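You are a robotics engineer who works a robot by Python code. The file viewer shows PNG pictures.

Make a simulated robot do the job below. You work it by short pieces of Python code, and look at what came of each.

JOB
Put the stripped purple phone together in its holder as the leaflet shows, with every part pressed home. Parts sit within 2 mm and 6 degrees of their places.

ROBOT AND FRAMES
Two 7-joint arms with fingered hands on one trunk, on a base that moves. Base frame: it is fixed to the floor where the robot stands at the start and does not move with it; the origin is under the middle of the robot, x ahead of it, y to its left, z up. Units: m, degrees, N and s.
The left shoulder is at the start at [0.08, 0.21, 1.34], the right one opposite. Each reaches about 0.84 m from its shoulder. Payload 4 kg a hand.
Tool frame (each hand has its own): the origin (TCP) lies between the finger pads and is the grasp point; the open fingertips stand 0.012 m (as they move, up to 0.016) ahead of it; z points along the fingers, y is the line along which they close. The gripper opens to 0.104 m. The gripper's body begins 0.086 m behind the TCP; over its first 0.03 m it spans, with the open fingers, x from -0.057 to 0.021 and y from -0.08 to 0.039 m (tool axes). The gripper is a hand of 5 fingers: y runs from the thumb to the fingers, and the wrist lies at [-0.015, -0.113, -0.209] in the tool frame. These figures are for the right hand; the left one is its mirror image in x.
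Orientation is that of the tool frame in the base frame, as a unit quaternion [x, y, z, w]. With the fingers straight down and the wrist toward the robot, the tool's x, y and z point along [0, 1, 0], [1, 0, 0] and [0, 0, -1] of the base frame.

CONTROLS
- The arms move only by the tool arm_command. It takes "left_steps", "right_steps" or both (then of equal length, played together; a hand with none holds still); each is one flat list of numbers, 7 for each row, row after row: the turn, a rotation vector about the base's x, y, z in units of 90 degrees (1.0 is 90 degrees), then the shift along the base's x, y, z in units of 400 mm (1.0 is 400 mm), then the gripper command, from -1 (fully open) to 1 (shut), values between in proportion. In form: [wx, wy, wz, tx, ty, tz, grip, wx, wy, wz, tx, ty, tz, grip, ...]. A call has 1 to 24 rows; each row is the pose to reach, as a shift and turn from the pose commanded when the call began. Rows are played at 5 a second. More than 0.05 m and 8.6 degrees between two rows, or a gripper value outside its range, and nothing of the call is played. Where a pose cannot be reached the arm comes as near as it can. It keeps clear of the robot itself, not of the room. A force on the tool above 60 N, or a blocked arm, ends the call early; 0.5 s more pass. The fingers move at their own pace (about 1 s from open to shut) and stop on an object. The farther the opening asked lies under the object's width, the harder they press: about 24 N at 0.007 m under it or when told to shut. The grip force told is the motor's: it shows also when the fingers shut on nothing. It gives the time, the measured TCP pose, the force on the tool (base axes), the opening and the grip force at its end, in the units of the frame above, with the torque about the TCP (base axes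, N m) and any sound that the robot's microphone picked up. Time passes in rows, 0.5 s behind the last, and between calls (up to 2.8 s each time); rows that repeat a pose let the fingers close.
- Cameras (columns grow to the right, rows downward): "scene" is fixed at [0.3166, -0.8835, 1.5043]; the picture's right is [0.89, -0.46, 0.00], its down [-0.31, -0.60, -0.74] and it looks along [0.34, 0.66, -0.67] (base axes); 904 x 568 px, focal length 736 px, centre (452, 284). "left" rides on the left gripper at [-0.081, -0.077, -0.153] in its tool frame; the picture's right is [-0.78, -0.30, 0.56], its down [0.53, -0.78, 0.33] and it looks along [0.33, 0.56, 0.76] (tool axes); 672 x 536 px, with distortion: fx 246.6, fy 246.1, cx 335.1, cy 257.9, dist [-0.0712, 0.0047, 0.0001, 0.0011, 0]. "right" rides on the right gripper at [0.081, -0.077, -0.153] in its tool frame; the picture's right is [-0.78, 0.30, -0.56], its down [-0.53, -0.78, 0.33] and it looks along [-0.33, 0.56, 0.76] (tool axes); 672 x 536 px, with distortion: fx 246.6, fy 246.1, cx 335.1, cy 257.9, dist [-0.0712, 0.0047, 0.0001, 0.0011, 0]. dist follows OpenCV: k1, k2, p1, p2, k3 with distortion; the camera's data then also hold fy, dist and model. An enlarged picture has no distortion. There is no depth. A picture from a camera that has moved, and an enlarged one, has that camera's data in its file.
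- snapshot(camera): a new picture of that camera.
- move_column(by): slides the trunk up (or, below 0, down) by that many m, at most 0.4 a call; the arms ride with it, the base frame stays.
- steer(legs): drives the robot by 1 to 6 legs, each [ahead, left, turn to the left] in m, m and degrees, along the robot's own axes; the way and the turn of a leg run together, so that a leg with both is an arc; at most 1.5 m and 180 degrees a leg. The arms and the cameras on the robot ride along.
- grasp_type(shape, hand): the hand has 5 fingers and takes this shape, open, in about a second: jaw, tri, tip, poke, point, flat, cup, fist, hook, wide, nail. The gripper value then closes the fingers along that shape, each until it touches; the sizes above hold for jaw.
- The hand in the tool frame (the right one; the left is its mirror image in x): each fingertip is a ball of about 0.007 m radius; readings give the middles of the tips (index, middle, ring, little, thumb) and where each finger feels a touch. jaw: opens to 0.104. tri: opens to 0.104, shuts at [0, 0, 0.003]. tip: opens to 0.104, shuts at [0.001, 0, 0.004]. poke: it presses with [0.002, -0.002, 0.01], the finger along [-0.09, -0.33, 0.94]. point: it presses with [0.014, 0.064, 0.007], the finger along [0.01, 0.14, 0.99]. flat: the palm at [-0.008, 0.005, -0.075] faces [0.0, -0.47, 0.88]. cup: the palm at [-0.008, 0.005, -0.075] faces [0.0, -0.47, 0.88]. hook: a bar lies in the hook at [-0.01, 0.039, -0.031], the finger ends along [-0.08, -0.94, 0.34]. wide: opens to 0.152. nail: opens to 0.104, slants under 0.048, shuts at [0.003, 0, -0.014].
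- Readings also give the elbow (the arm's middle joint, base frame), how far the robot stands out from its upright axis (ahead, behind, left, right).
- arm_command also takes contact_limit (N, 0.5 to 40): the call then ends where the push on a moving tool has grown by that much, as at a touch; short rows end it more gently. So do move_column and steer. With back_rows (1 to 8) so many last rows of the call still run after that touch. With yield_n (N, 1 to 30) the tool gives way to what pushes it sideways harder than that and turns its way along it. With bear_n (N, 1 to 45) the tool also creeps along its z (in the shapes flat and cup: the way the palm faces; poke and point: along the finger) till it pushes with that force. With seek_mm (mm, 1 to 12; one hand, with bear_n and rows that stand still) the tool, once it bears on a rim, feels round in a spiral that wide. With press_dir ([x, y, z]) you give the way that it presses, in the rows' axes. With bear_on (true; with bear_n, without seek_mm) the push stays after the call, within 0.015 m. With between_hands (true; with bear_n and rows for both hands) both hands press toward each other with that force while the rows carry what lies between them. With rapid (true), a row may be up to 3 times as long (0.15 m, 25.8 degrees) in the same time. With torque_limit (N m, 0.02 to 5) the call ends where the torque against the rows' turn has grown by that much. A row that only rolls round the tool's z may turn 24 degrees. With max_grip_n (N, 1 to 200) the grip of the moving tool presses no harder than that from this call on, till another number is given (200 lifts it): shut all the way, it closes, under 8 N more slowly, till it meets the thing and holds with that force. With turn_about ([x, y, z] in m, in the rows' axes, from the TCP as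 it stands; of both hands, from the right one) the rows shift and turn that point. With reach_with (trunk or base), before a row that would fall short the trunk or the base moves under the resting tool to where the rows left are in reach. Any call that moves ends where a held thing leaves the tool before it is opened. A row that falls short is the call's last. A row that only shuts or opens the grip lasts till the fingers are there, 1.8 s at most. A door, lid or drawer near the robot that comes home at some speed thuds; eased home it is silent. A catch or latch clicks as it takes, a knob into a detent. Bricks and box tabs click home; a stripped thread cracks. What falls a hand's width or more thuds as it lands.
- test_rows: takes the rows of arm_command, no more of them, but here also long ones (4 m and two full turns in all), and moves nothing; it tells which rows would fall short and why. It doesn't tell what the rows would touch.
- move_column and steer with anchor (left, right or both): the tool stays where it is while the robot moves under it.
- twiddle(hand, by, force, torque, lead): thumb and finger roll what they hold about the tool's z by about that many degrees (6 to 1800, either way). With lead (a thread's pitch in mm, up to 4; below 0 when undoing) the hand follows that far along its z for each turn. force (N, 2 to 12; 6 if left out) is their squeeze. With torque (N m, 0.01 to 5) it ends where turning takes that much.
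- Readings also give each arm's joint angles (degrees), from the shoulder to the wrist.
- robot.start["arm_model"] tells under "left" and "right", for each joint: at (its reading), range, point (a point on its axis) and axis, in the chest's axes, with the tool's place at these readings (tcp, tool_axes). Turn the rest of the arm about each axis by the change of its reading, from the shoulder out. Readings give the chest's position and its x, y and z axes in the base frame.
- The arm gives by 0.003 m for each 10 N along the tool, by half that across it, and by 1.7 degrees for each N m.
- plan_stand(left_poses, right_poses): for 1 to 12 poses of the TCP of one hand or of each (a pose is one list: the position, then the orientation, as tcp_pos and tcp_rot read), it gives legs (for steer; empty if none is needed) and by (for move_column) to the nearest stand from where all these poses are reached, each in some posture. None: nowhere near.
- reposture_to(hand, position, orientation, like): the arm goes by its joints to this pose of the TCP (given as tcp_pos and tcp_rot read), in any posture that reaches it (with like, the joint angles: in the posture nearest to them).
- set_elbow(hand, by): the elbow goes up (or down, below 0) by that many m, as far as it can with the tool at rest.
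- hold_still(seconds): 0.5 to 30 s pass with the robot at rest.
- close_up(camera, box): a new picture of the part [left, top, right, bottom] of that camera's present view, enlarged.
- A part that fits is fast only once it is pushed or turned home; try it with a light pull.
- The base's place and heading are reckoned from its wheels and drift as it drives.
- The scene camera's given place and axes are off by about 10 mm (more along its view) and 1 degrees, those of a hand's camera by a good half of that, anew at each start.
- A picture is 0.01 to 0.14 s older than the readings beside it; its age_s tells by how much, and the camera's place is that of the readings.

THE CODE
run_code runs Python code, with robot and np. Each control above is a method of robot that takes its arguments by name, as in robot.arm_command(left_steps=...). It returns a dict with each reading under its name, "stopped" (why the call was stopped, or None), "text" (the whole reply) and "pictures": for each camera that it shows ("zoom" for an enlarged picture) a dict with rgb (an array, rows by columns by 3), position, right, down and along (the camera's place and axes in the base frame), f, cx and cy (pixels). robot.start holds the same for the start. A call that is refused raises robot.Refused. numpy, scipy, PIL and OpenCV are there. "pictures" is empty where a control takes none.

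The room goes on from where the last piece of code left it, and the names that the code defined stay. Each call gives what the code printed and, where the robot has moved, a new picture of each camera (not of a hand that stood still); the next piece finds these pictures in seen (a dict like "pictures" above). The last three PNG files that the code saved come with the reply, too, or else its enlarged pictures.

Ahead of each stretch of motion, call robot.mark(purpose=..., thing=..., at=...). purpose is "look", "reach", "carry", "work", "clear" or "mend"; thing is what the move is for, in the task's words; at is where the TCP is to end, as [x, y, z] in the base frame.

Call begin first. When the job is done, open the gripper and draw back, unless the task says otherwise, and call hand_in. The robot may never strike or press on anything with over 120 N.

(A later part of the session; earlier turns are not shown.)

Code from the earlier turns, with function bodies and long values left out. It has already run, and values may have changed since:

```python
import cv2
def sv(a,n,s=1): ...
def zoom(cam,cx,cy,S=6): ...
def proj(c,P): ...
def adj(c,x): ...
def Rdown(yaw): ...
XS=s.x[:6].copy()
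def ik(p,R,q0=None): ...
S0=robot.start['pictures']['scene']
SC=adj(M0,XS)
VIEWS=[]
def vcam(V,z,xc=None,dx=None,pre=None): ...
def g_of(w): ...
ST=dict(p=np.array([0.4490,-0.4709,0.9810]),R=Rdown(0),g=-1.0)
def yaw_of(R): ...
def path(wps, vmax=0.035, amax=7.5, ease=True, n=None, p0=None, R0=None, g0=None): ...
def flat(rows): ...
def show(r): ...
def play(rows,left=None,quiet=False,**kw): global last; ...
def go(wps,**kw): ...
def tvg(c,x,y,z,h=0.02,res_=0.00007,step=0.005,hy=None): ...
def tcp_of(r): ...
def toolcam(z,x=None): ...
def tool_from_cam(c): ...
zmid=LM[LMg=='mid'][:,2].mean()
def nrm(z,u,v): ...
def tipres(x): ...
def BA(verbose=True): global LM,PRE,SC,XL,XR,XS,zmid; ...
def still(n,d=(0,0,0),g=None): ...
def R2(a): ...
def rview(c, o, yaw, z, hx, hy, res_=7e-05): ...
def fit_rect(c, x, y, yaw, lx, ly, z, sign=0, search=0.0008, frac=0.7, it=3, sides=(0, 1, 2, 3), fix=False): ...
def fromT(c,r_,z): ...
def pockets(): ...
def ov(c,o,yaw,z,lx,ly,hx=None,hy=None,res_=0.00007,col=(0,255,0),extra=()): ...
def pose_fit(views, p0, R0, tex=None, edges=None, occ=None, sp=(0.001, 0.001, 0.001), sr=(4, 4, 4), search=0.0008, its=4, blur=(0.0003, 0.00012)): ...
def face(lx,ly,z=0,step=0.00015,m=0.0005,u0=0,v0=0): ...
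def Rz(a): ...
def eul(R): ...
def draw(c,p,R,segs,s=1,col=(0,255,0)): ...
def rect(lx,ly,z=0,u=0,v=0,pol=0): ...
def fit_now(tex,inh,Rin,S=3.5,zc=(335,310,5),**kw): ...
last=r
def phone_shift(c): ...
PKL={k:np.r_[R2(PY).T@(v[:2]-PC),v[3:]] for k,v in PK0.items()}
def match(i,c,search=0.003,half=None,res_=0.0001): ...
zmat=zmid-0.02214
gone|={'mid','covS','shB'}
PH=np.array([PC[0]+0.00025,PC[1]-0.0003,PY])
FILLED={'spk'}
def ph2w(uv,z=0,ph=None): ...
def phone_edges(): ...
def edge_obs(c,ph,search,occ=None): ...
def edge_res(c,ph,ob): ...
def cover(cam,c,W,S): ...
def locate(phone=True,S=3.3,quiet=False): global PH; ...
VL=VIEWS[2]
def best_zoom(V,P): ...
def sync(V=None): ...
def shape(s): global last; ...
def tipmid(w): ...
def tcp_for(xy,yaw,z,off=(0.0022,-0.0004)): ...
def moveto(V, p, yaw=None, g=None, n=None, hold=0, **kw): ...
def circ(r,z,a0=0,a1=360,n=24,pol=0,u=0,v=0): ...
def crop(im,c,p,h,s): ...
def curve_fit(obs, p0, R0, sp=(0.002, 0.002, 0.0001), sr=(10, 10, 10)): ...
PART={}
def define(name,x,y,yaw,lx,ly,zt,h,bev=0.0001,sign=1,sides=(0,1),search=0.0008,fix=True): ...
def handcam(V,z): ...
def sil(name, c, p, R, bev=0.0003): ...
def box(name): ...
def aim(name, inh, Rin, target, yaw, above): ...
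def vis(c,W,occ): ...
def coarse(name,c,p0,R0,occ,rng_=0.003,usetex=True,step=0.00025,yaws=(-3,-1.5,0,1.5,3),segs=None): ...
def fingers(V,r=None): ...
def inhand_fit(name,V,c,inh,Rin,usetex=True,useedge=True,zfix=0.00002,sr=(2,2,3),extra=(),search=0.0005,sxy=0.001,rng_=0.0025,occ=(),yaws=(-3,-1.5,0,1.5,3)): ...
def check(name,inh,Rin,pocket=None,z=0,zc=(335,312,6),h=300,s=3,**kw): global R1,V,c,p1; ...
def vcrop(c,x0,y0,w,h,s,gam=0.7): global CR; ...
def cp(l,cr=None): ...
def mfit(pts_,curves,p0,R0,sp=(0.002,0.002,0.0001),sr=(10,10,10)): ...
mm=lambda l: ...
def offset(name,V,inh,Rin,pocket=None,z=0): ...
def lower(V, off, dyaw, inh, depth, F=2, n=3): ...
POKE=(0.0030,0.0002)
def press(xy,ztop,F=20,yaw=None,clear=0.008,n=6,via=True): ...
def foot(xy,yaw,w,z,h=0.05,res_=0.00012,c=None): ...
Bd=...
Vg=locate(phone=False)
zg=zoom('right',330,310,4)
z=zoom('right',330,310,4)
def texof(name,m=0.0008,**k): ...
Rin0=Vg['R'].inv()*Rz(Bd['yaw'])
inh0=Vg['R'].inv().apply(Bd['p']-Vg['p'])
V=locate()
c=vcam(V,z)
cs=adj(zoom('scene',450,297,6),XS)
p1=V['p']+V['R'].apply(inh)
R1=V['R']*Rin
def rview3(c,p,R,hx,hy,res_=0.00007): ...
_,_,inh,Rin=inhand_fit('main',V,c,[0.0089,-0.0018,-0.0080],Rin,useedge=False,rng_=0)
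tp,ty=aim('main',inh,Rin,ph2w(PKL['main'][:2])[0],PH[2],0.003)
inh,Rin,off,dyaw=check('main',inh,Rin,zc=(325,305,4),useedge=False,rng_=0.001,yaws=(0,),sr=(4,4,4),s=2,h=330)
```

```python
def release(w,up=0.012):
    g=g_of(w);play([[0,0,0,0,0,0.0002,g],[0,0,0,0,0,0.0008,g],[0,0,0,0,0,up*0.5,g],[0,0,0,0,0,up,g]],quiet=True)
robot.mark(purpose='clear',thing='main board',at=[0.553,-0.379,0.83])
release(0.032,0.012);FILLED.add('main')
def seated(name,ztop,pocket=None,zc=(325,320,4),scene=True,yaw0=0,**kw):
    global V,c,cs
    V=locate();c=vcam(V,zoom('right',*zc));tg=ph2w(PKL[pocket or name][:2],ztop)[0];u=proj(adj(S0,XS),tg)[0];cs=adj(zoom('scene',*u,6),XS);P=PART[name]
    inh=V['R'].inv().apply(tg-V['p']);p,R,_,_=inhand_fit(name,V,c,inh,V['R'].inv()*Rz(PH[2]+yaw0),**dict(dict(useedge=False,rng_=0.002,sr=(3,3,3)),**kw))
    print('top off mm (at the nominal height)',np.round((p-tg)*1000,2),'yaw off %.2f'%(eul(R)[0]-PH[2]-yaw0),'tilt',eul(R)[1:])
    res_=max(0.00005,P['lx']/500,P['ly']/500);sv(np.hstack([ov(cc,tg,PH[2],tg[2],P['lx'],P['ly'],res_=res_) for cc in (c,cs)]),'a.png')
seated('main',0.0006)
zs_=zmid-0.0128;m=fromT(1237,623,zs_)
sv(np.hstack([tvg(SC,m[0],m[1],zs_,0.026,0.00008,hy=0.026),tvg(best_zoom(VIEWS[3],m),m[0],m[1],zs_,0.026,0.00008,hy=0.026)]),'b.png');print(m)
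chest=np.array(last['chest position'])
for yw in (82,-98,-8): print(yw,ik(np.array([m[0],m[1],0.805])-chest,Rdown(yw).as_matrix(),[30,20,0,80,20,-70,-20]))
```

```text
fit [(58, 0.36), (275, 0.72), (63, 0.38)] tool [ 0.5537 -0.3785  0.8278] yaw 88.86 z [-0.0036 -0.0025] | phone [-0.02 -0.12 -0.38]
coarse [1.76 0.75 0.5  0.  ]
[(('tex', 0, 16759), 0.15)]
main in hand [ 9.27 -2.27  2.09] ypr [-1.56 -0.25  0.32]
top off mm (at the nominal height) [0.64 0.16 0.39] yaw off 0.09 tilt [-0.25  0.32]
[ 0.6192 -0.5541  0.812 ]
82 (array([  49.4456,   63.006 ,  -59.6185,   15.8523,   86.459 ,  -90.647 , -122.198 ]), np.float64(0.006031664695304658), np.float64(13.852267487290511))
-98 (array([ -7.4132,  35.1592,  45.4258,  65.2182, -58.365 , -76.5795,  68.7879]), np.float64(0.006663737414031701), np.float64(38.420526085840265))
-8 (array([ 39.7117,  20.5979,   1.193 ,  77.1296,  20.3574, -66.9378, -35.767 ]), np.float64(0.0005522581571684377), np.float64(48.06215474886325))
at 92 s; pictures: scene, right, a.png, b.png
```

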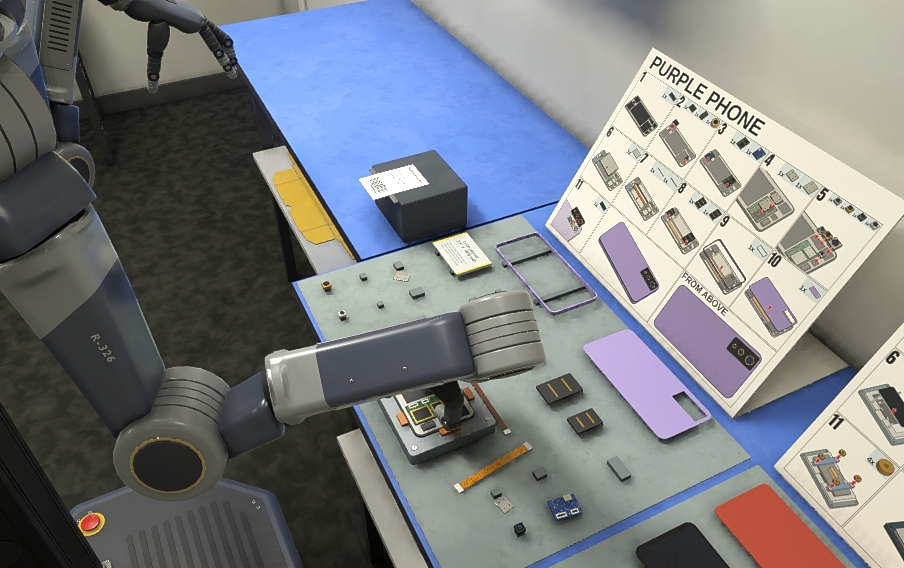

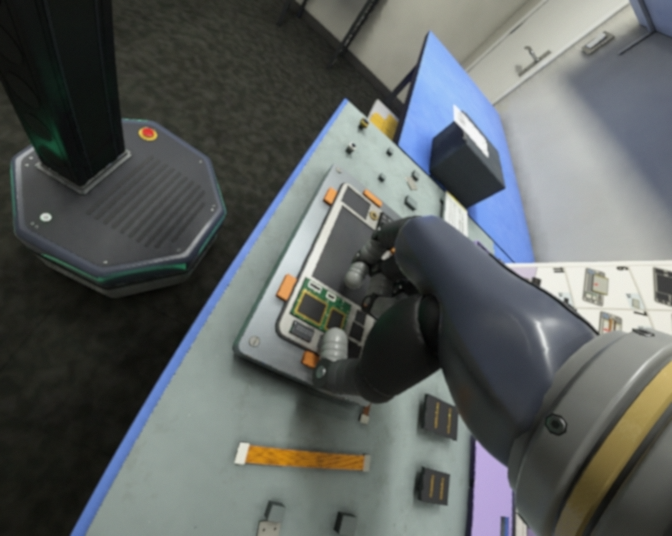

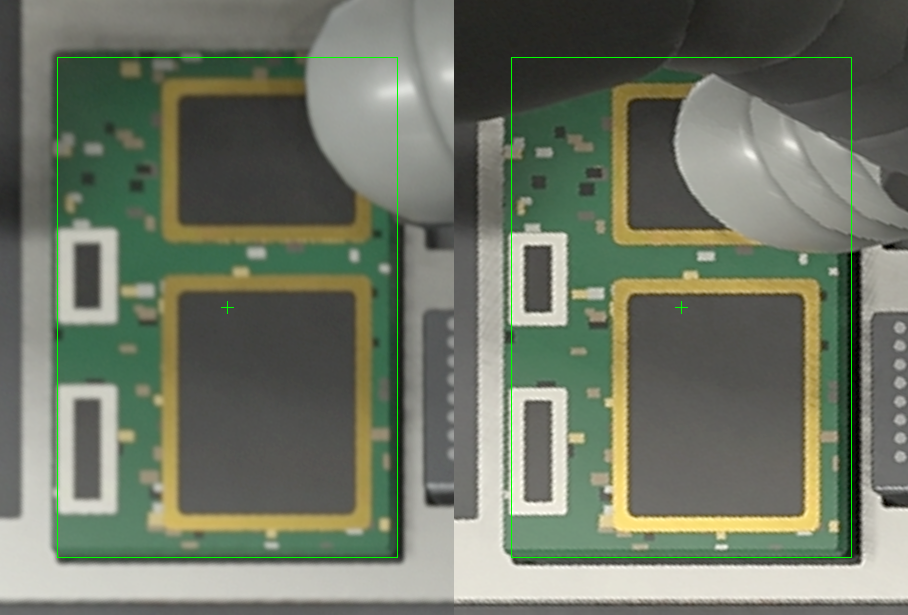

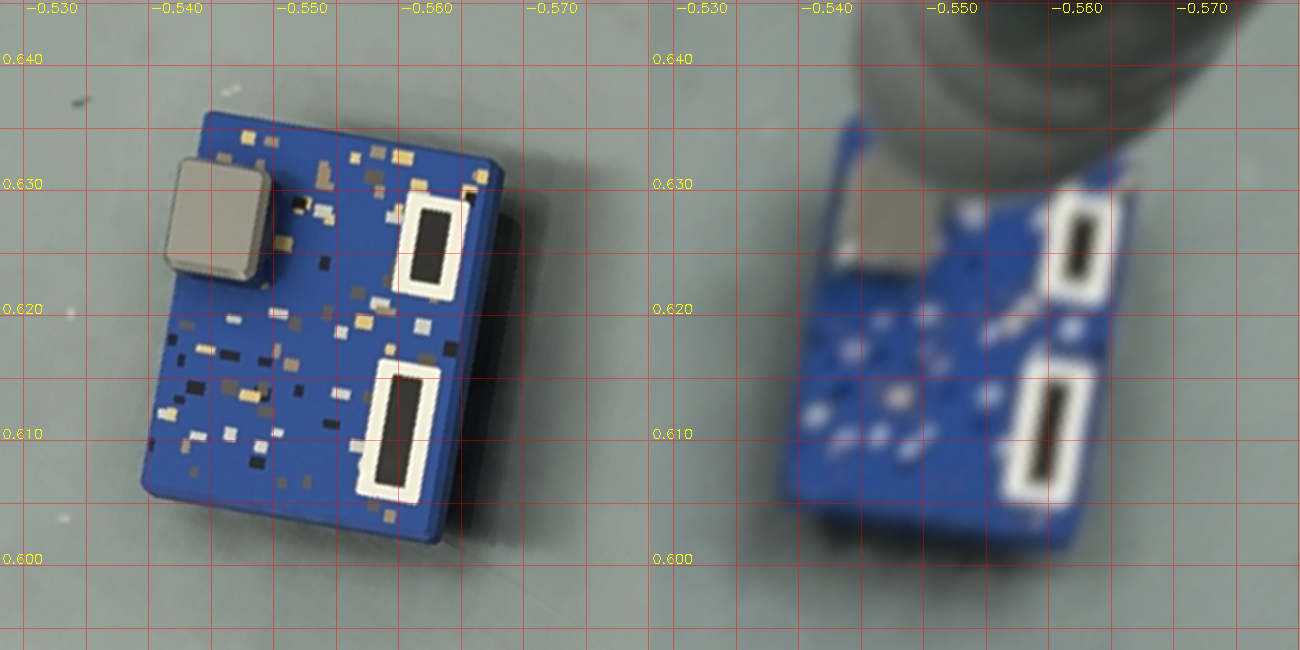

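```python
Sb=define('sub',m[0]-0.0001,m[1]+0.0006,-9.6,0.0310,0.0238,zs_,0.0021,bev=0.00015,sign=1,search=0.001)
gx=Sb['p'][:2]+R2(Sb['yaw'])@[-0.003,0];ys=Sb['yaw']+90;sync(V)
rows=path([(np.r_[0.560,-0.395,0.84],None,None),(tcp_for(gx+[-0.004,0.012],ys,0.832),ys,g_of(0.028)),(tcp_for(gx,ys,0.822),ys,None),(tcp_for(gx,ys,0.8095),None,None)],vmax=0.028)
t=robot.test_rows(right_steps=flat(rows))['text'];print(t[:300])
if t.startswith('every row'):
    robot.mark(purpose='reach',thing='blue board',at=list(tcp_for(gx,ys,0.8032)))
    play(rows);V=locate();c=vcam(V,zoom('right',335,315,4))
    sv(np.hstack([ov(cc,Sb['p'],Sb['yaw'],Sb['p'][2],Sb['lx'],Sb['ly'],0.022,0.025,0.00008) for cc in (c,SC)]),'a.png')
```

```text
sub [ 619.44 -553.49   -9.87   30.7    23.5 ] 0.030
every row is in reach
right fingertips at the last pose, as now bent (base frame): [[0.62, -0.529, 0.824], [0.626, -0.559, 0.858], [0.642, -0.563, 0.869], [0.653, -0.566, 0.875], [0.612, -0.577, 0.825]]
stop: None | t 94.9 pos [0.6159, -0.5542, 0.8111] cmd [ 0.6187 -0.553   0.8095] yaw 80.5 F [0.2, 0.9, 0.9] w 0.0289 gf 0.1 tips [0.0008, 0.0213, -0.0148] [0.0016, -0.0223, -0.0147]
   > right joints allow a turn about the tool's z of: [250.0, -10.0]
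fit [(70, 0.52), (209, 0.63), (154, 0.31)] tool [ 0.6166 -0.5537  0.8108] yaw 80.37 z [-0.0015 -0.0006] | phone [-0.02 -0.11 -0.35]
at 95 s; pictures: scene, right, a.png
```

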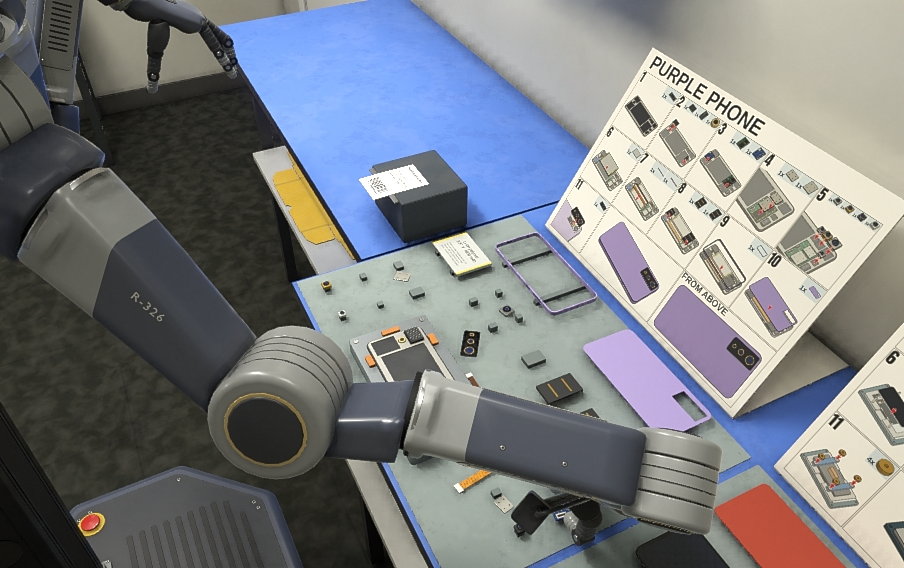

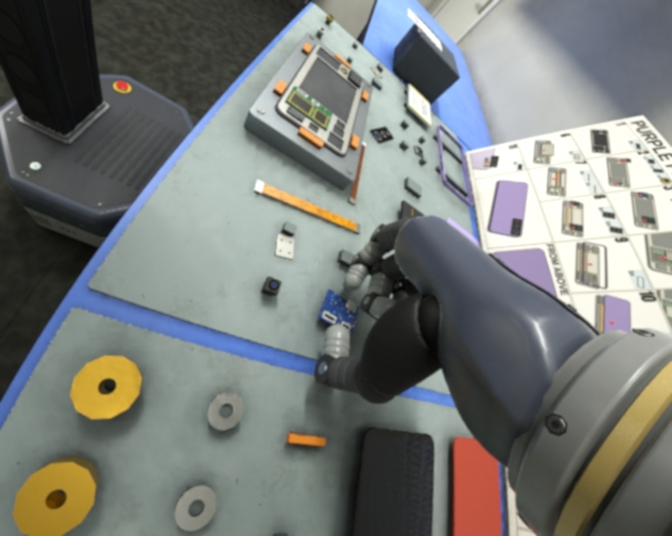

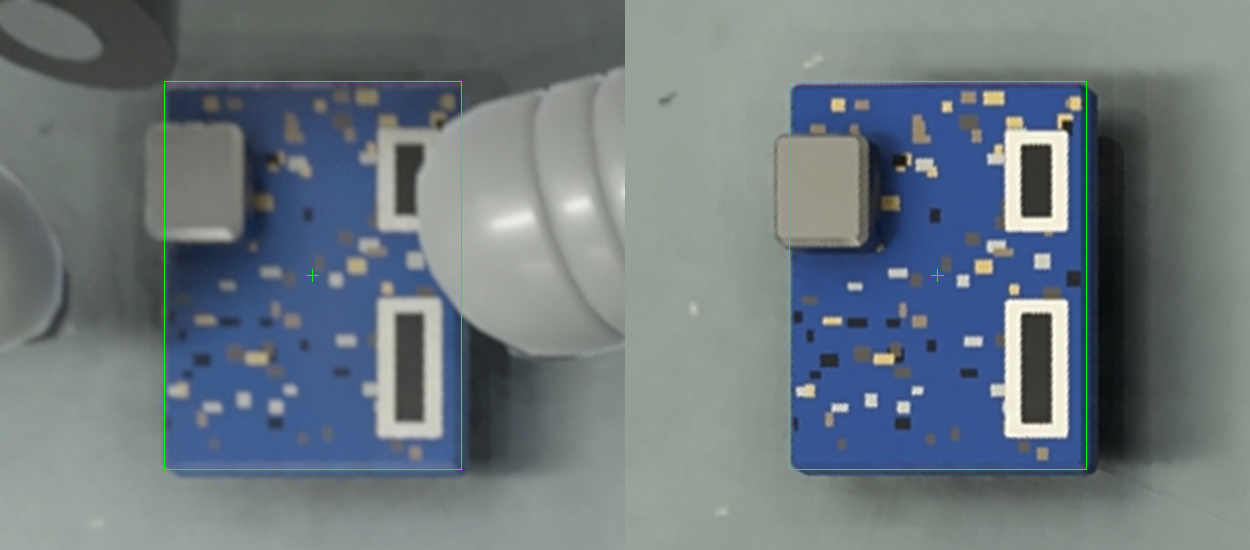

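```python
moveto(V,tcp_for(gx,ys,zs_-0.0021-0.0068,(0.0022,-0.001)),yaw=ys,n=3,hold=1)
play(still(1,g=1),max_grip_n=5)
gone.add('sub')
Vg=locate(phone=False);zg=zoom('right',335,310,4.5)
robot.mark(purpose='carry',thing='blue board',at=[0.54,-0.265,0.818])
play([[0,0,0,0,0,0.008*k,1] for k in (0.4,1.2,2.2,3.2)])
z=zoom('right',335,310,4.5)
Rin0=Vg['R'].inv()*Rz(Sb['yaw']);inh0=Vg['R'].inv().apply(Sb['p']-Vg['p']);print(inh0)
c=handcam(Vg,z);p1,R1,inh,Rin=inhand_fit('sub',Vg,c,inh0,Rin0,useedge=False,rng_=0.0025,yaws=(-1.5,0,1.5),sr=(4,4,4))
sv(np.hstack([zg['rgb'][100:420,160:500],draw(c,p1,R1,box('sub'))[100:420,160:500]]),'a.png',1.6)
```

```text
stop: None | t 95.7 pos [0.6189, -0.5519, 0.8041] cmd [ 0.6188 -0.5524  0.8031] yaw 80.0 F [1.2, 0.2, 0.1] w 0.0289 gf 0.0 tips [0.0008, 0.0213, -0.0148] [0.0016, -0.0223, -0.0147]
   > right joints allow a turn about the tool's z of: [250.0, -10.0]
stop: None | t 97.0 pos [0.6198, -0.5521, 0.8036] cmd [ 0.6188 -0.5524  0.8031] yaw 80.0 F [-0.2, -0.5, 0.9] w 0.0184 gf 5.1 tips [0.0028, 0.0157, -0.0128] [0.0031, -0.0182, -0.0153]
   > right_mean force: [-0.03, -0.31, 0.59]
   > right_touch: [[-0.0016, 0.0113, -0.0074], -, -, -, [-0.001, -0.0125, -0.0081]]
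   > right joints allow a turn about the tool's z of: [250.0, -10.0]
fit [(38, 0.18)] tool [ 0.6194 -0.5523  0.8035] yaw 79.86 z [-0.0017  0.0004] | phone [-0.02 -0.11 -0.35]
stop: None | t 98.2 pos [0.6206, -0.5517, 0.8289] cmd [ 0.6188 -0.5524  0.8287] yaw 80.0 F [0.1, 0.3, -0.2] w 0.0181 gf 4.7 tips [0.0028, 0.0157, -0.0128] [0.0033, -0.018, -0.0135]
   > right_touch: [[-0.0019, 0.0116, -0.0089], -, -, -, [-0.0012, -0.0134, -0.0075]]
   > right joints allow a turn about the tool's z of: [260.0, -20.0]
[-0.0003 -0.0012 -0.0085]
coarse [ 1.57 -0.25 -0.75 -1.5 ]
[(('tex', 0, 14645), 0.25)]
sub in hand [-0.2  -1.85 -8.47] ypr [-10.29  -0.25   1.35]
at 98 s; pictures: scene, right, a.png
```

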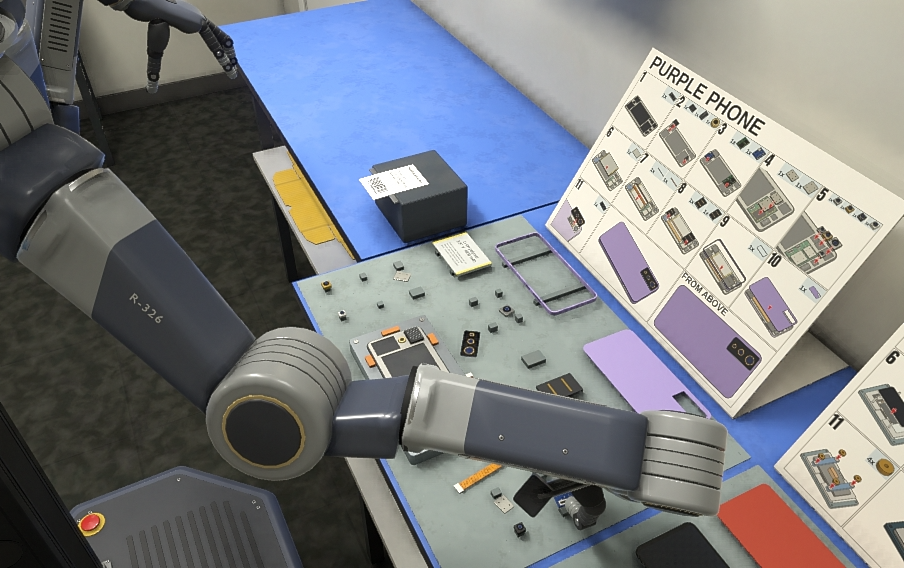

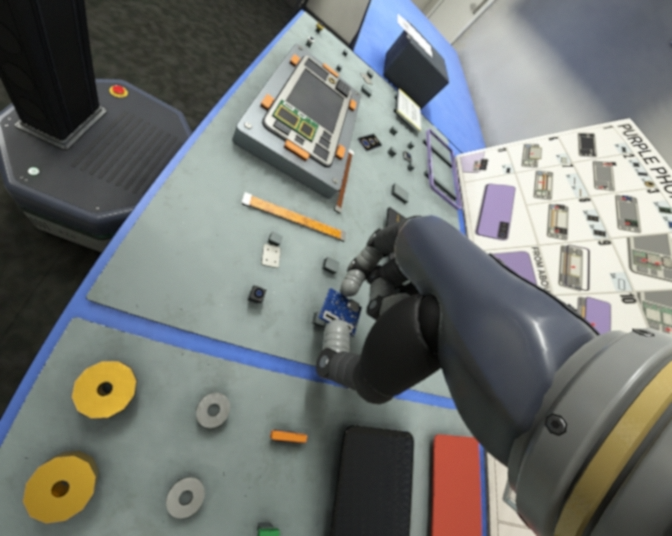

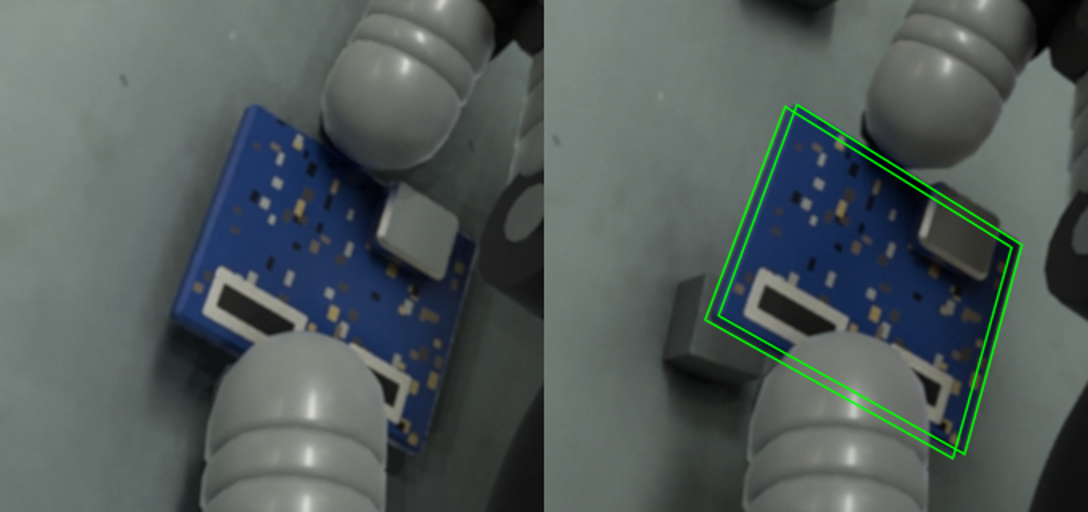

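```python
inh=inh+[-0.00015,0.00015,0.0003]
tp,ty=aim('sub',inh,Rin,ph2w(PKL['sub'][:2])[0],PH[2],0.003);print(tp,ty)
go([(np.r_[0.612,-0.525,0.842],None,1),(np.r_[tp[:2]+[0.004,-0.015],0.839],ty,1),(np.r_[tp[:2],0.830],None,1),(tp,None,1)],vmax=0.036)
inh,Rin,off,dyaw=check('sub',inh,Rin,zc=(335,310,4.5),useedge=False,rng_=0.0005,yaws=(0,),s=2,h=300)
```

```text
[ 0.5412 -0.2631  0.8217] 88.52566515991404
stop: None | t 101.5 pos [0.5405, -0.2623, 0.8203] cmd [ 0.5412 -0.2631  0.8217] yaw 88.5 F [-0.6, -0.4, 0.4] w 0.018 gf 4.9 tips [0.0028, 0.0157, -0.0128] [0.0033, -0.018, -0.0135]
   > right_touch: [[-0.003, 0.0107, -0.0077], -, -, -, [-0.0009, -0.0134, -0.0067]]
   > right joints allow a turn about the tool's z of: [160.0, -140.0]
fit [(38, 0.37), (388, 0.99), (244, 0.4)] tool [ 0.542  -0.262   0.8201] yaw 88.53 z [-0.0037 -0.0009] | phone [ 0.    0.36 -0.37]
coarse [ 1.58  0.   -0.25  0.  ]
[(('tex', 0, 14609), 0.19)]
sub in hand [-0.27 -1.83 -8.17] ypr [-1.55 -0.71  1.6 ]
off mm [0.69 0.5  1.4 ] yaw off 0.10
at 102 s; pictures: scene, right, a.png
```

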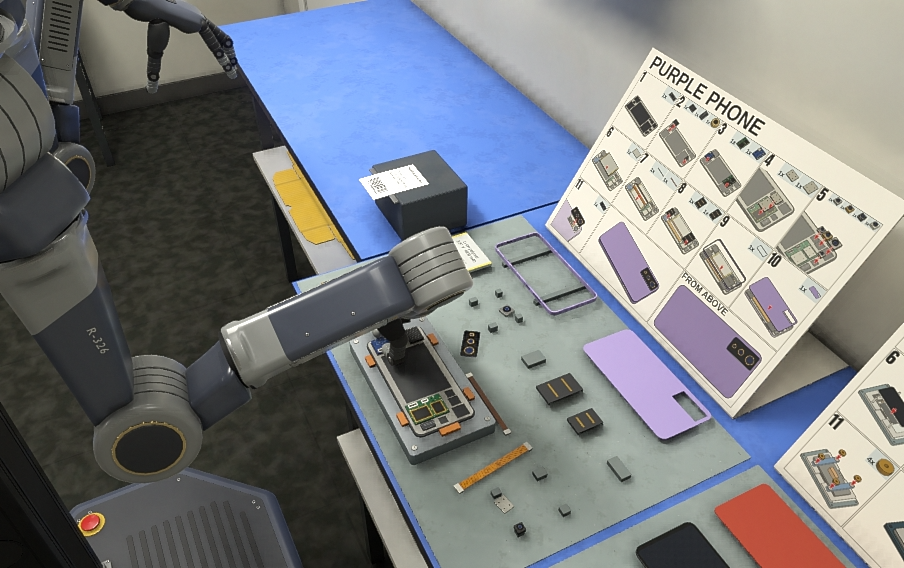

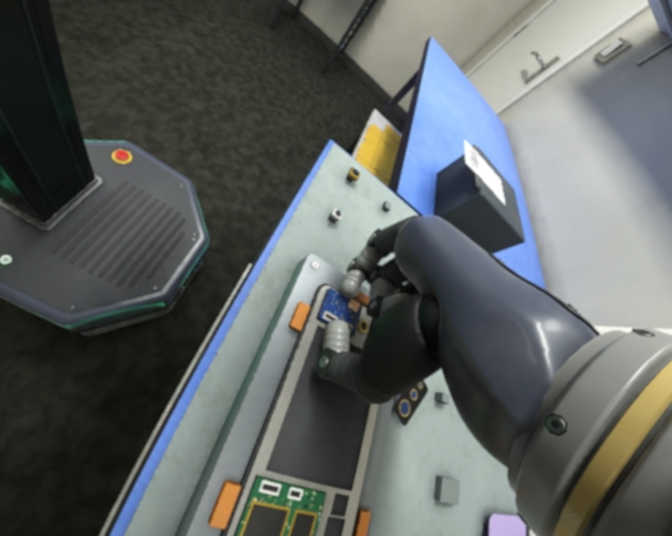

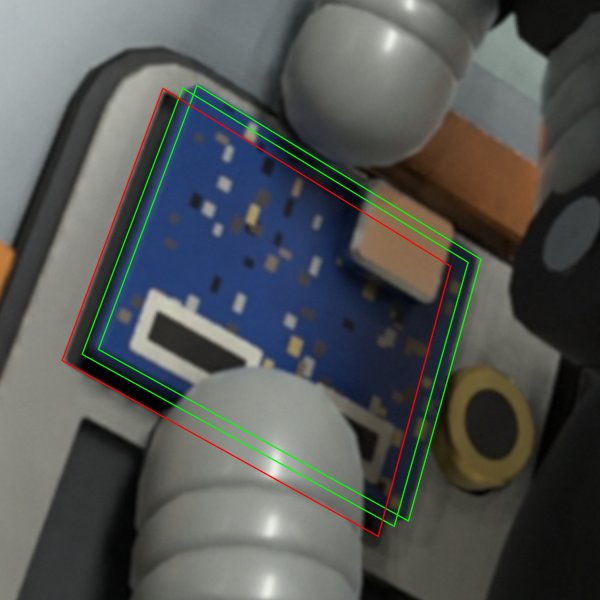

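```python
lower(V,off,dyaw,inh,0.0012,F=1.5)
inh,Rin,off,dyaw=check('sub',inh,Rin,zc=(335,310,4.5),useedge=False,rng_=0.001,yaws=(0,),sr=(4,4,4),s=2,h=300)
```

```text
stop: None | t 102.6 pos [0.5412, -0.2619, 0.8176] cmd [ 0.5413 -0.2625  0.8176] yaw 88.5 F [1.3, 0.0, 2.2] w 0.0181 gf 4.6 tips [0.0028, 0.0157, -0.0128] [0.0033, -0.018, -0.0135]
   > right_mean force: [0.11, 0.45, 0.98]
   > right_touch: [[-0.0024, 0.0108, -0.0084], -, -, -, [-0.0012, -0.0129, -0.0079]]
   > right joints allow a turn about the tool's z of: [160.0, -140.0]
fit [(38, 0.27), (386, 1.03), (244, 0.38)] tool [ 0.5412 -0.2627  0.8178] yaw 88.56 z [-0.0025 -0.0005] | phone [-0.    0.34 -0.37]
coarse [1.58 0.   0.25 0.  ]
[(('tex', 0, 14681), 0.21)]
sub in hand [-0.43 -1.66 -8.16] ypr [-1.43 -0.34  1.32]
off mm [ 0.07 -0.04 -0.93] yaw off 0.21
at 103 s; pictures: scene, a.png
```

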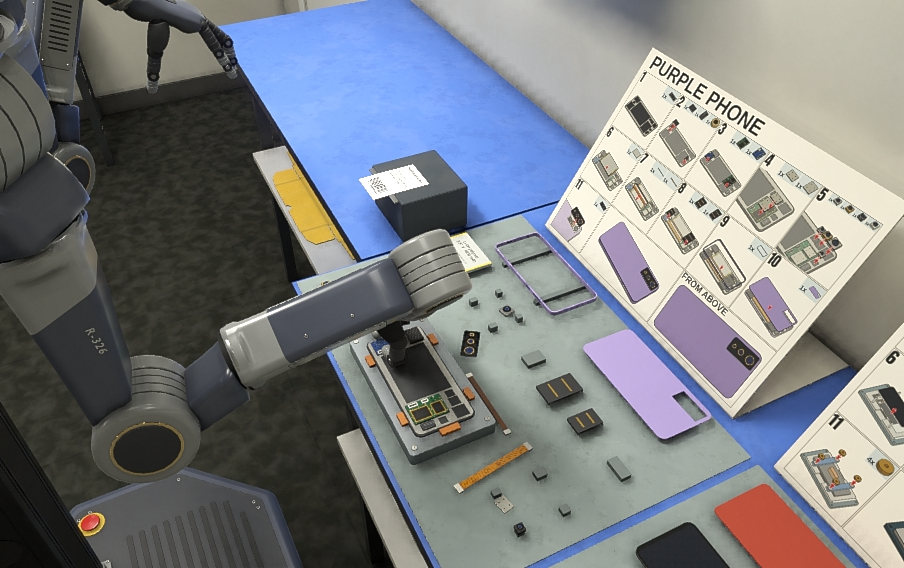

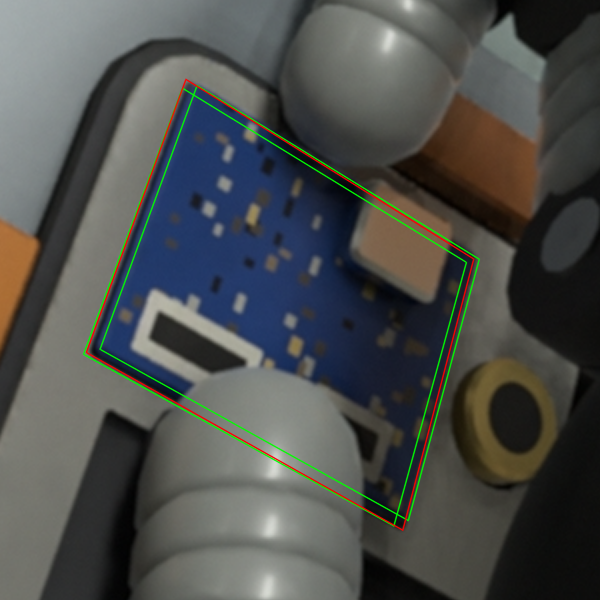

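```python
robot.mark(purpose='work',thing='blue board',at=list(tcp_for(ph2w(PKL['sub'][:2])[0],88.5,0.8355,POKE)))
release(0.026,0.026);FILLED.add('sub');shape('poke')
seated('sub',0.0007,zc=(315,320,4.5))
sync(V);ST['p'][2]=V['p'][2]
```

```text
fit [(44, 0.42), (460, 0.61), (247, 0.4)] tool [ 0.5406 -0.2617  0.8438] yaw 88.52 z [-0.0033 -0.0004] | phone [-0.02  0.32 -0.34]
coarse [1.29 0.75 0.25 0.  ]
[(('tex', 0, 14710), 0.51)]
sub in hand [-1.76 -2.5  18.32] ypr [-2.02 -0.31  0.28]
top off mm (at the nominal height) [0.71 0.13 0.01] yaw off -0.41 tilt [-0.31  0.28]
at 106 s; pictures: scene, right, a.png
```

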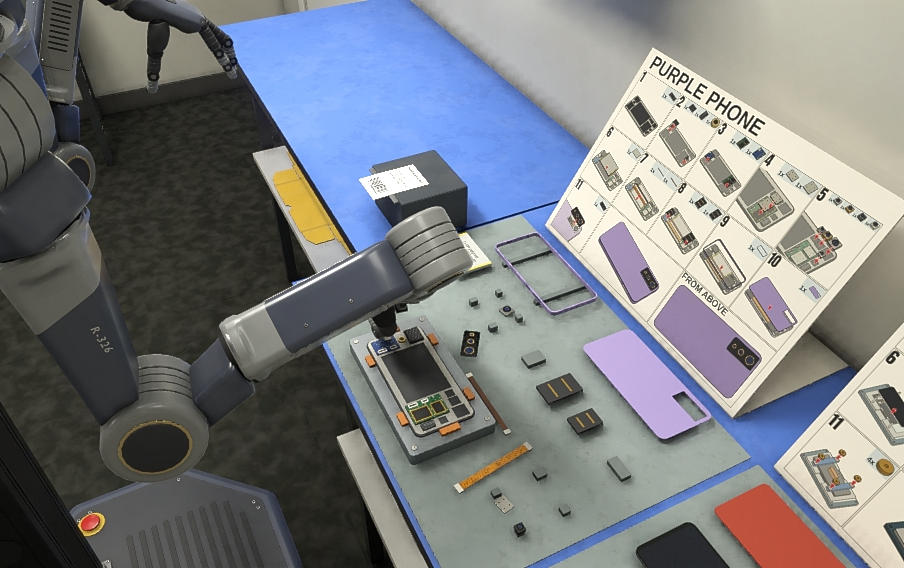

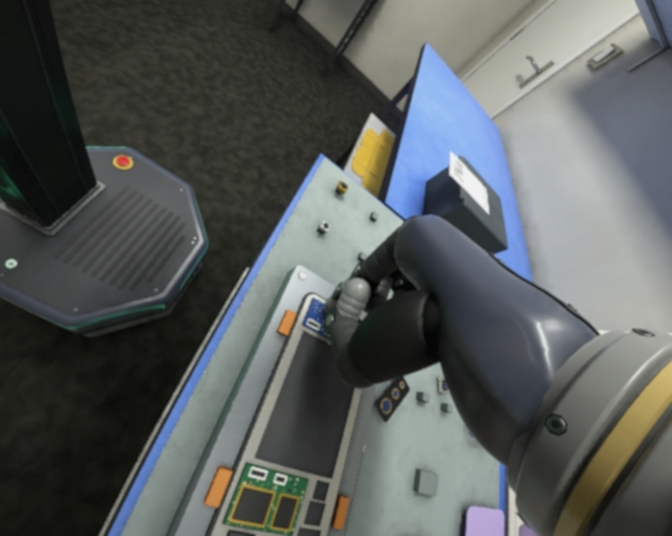

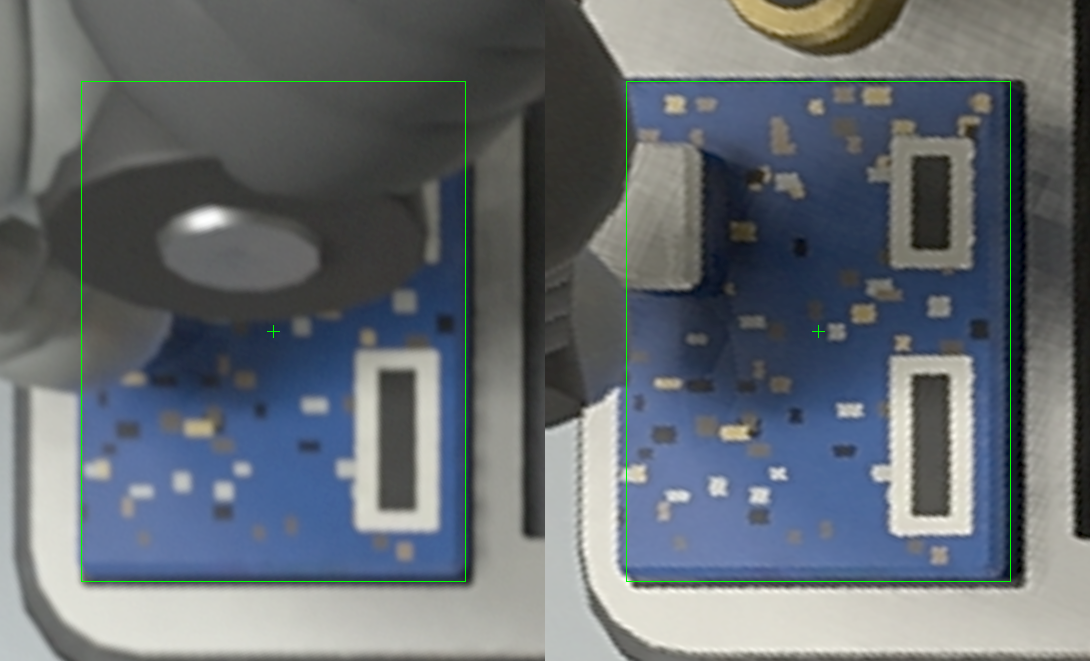

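```python
cs0=cs
press(ph2w(PKL['sub'][:2]+[-0.001,-0.001])[0],zmid+0.0015)
tg=ph2w(PKL['sub'][:2],0.0007)[0];u=proj(adj(S0,XS),tg)[0];cs=adj(zoom('scene',*u,6),XS)
sv(np.hstack([ov(cc,tg,PH[2],tg[2],0.031,0.0238,res_=0.000062) for cc in (cs0,cs)]),'a.png')
```

```text
stop: None | t 108.7 pos [0.544, -0.2633, 0.8332] cmd [ 0.5435 -0.2656  0.8332] yaw 88.6 F [-1.5, 3.1, 18.1] w 0.0 gf 0.0 tips [0.0034, -0.0008, 0.0008] [0.0065, -0.0048, -0.0408]
   > right_mean force: [-0.37, 3.59, 18.92]
   > right_touch: [[0.0056, -0.0005, 0.0098], -, -, -, -]
   > right joints allow a turn about the tool's z of: [160.0, -140.0]
   > heard: snap
at 109 s; pictures: scene, right, a.png
```

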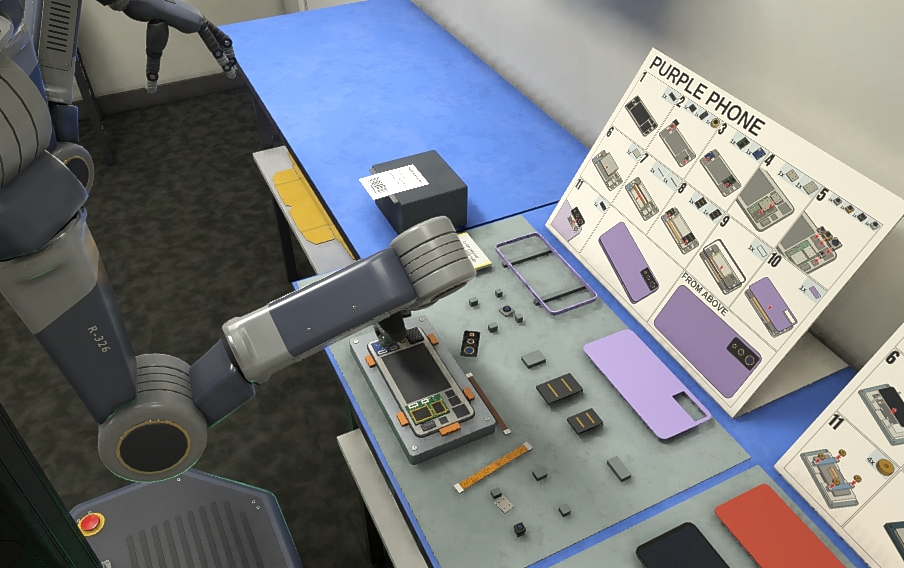

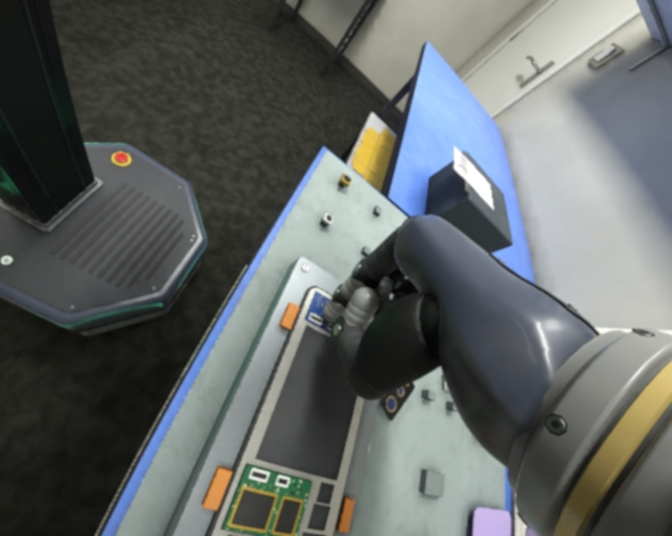

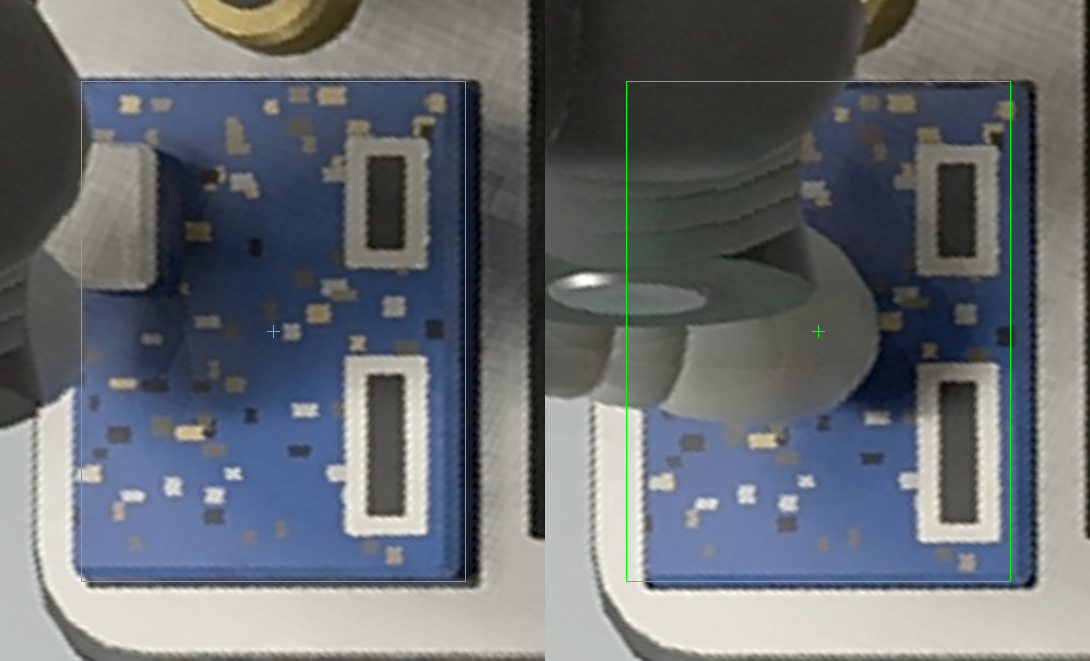

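```python
tg=ph2w(PKL['main'][:2])[0]
robot.mark(purpose='work',thing='main board',at=list(tcp_for(tg,70,0.8355,POKE)))
press(tg,zmid+0.0017,clear=0.014,yaw=70)
m1=fromT(163,625,zmat+0.002);m2=fromT(1153,765,zmat+0.002)
sv(np.hstack([tvg(SC,*m1,0.04,0.00012),tvg(SC,*m2,0.04,0.00012)]),'a.png')
sv(np.hstack([tvg(best_zoom(VL,m1),*m1,0.02,0.00008),tvg(SC,*m1,0.02,0.00008),tvg(SC,*m2,0.02,0.00008)]),'b.png');print(m1,m2)
```

```text
stop: None | t 112.8 pos [0.5473, -0.3794, 0.8353] cmd [ 0.5465 -0.3815  0.8353] yaw 70.0 F [2.6, 1.7, 20.0] w 0.0 gf 0.0 tips [0.0029, -0.0021, 0.0021] [0.0066, -0.0026, -0.0409]
   > right_mean force: [2.67, 1.84, 18.63]
   > right_touch: [[0.0043, 0.0022, 0.0103], -, -, -, -]
   > right joints allow a turn about the tool's z of: [170.0, -140.0]
   > heard: snap
[ 0.6248 -0.1311  0.8046] [ 0.5671 -0.5176  0.8046]
at 113 s; pictures: scene, right, a.png, b.png
```

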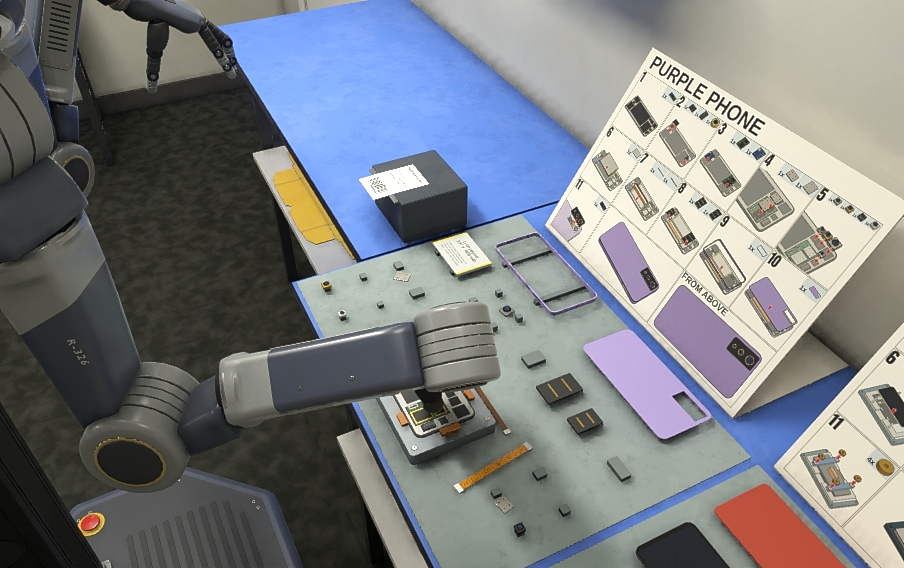

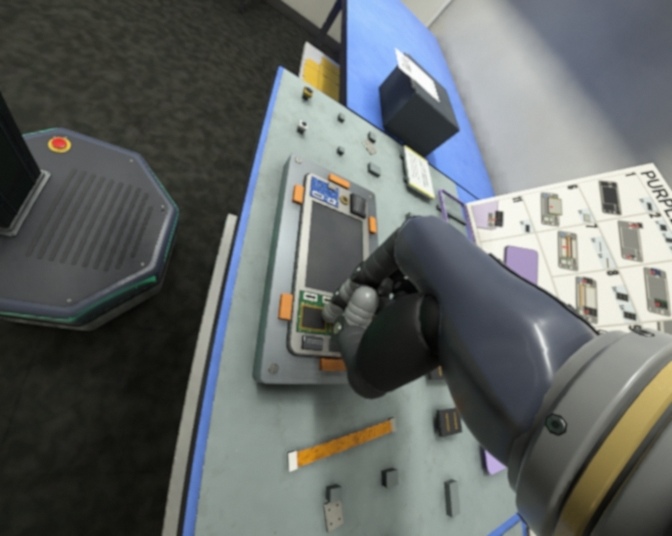

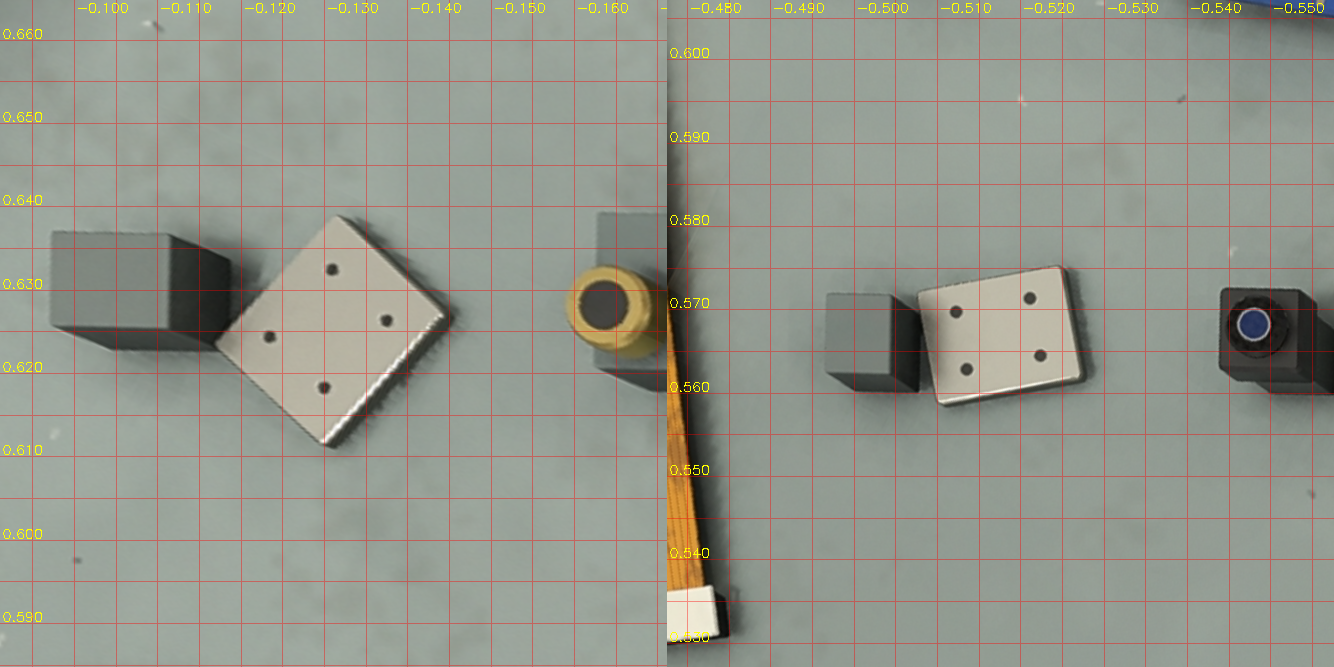

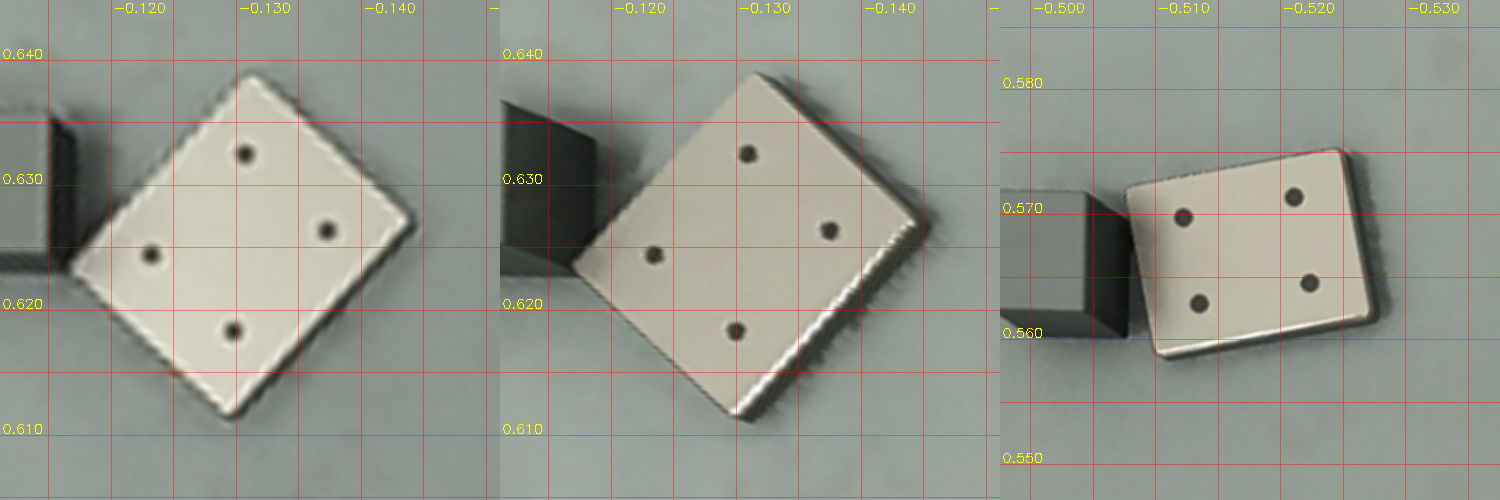

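```python
PART['shB']=dict(p=np.array([m1[0]+0.0005,m1[1]+0.00046,zmat+0.0018]),yaw=-42.7,lx=0.022,ly=0.018,h=0.0018)
PART['shS']=dict(p=np.array([m2[0]-0.00007,m2[1]+0.00018,zmat+0.0018]),yaw=10.4,lx=0.014,ly=0.018,h=0.0018)
def approach(name,xy,yaw,w,zh,thing,reshape=None,zc=0.845,pre=()):
    robot.mark(purpose='reach',thing=thing,at=list(tcp_for(xy,yaw,zh-0.005)))
    up=[(np.r_[ST['p'][:2],min(zc,ST['p'][2]+0.02)],None,None)] if ST['p'][2]<zc-0.006 else []
    if reshape:
        go(up+list(pre)+[(tcp_for(xy,yaw,zc),yaw,None)],vmax=0.03,amax=8,quiet=True);shape(reshape);sync()
        go([(tcp_for(xy,yaw,zc-0.01),None,g_of(w)),(tcp_for(xy,yaw,zh),None,g_of(w))],n=7)
    else:
        go(up+list(pre)+[(tcp_for(xy,yaw,max(zh+0.018,zc-0.008)),yaw,g_of(w)),(tcp_for(xy,yaw,zh),None,g_of(w))],vmax=0.028,amax=8)
P=PART['shB']
approach('shB',P['p'],P['yaw'],0.023,zmat+0.003,'large shield',reshape='nail',zc=0.848)
V=locate();c=vcam(V,zoom('right',335,315,4.5))
sv(np.hstack([ov(cc,P['p'],P['yaw'],P['p'][2],P['lx'],P['ly'],0.025,0.02,0.00008) for cc in (c,SC)]),'a.png')
cs=adj(zoom('scene',430,400,6),XS);tg=ph2w(PKL['main'][:2],0.0006)[0];sv(ov(cs,tg,PH[2],tg[2],0.0436,0.0296,res_=0.00007),'b.png')
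```

```text
stop: None | t 119.9 pos [0.625, -0.1344, 0.8048] cmd [ 0.6241 -0.1326  0.8056] yaw -42.9 F [-0.2, -0.7, -0.4] w 0.0254 gf 2.9 tips [0.003, 0.0177, -0.0144] [0.0019, -0.0212, -0.0162]
   > right joints allow a turn about the tool's z of: [100.0, -230.0]
fit [(52, 0.18), (260, 0.26)] tool [ 0.6242 -0.1359  0.805 ] yaw -42.79 z [ 0.001  -0.0024] | phone [-0.16 -0.27 -0.24]
at 120 s; pictures: scene, right, a.png, b.png
```

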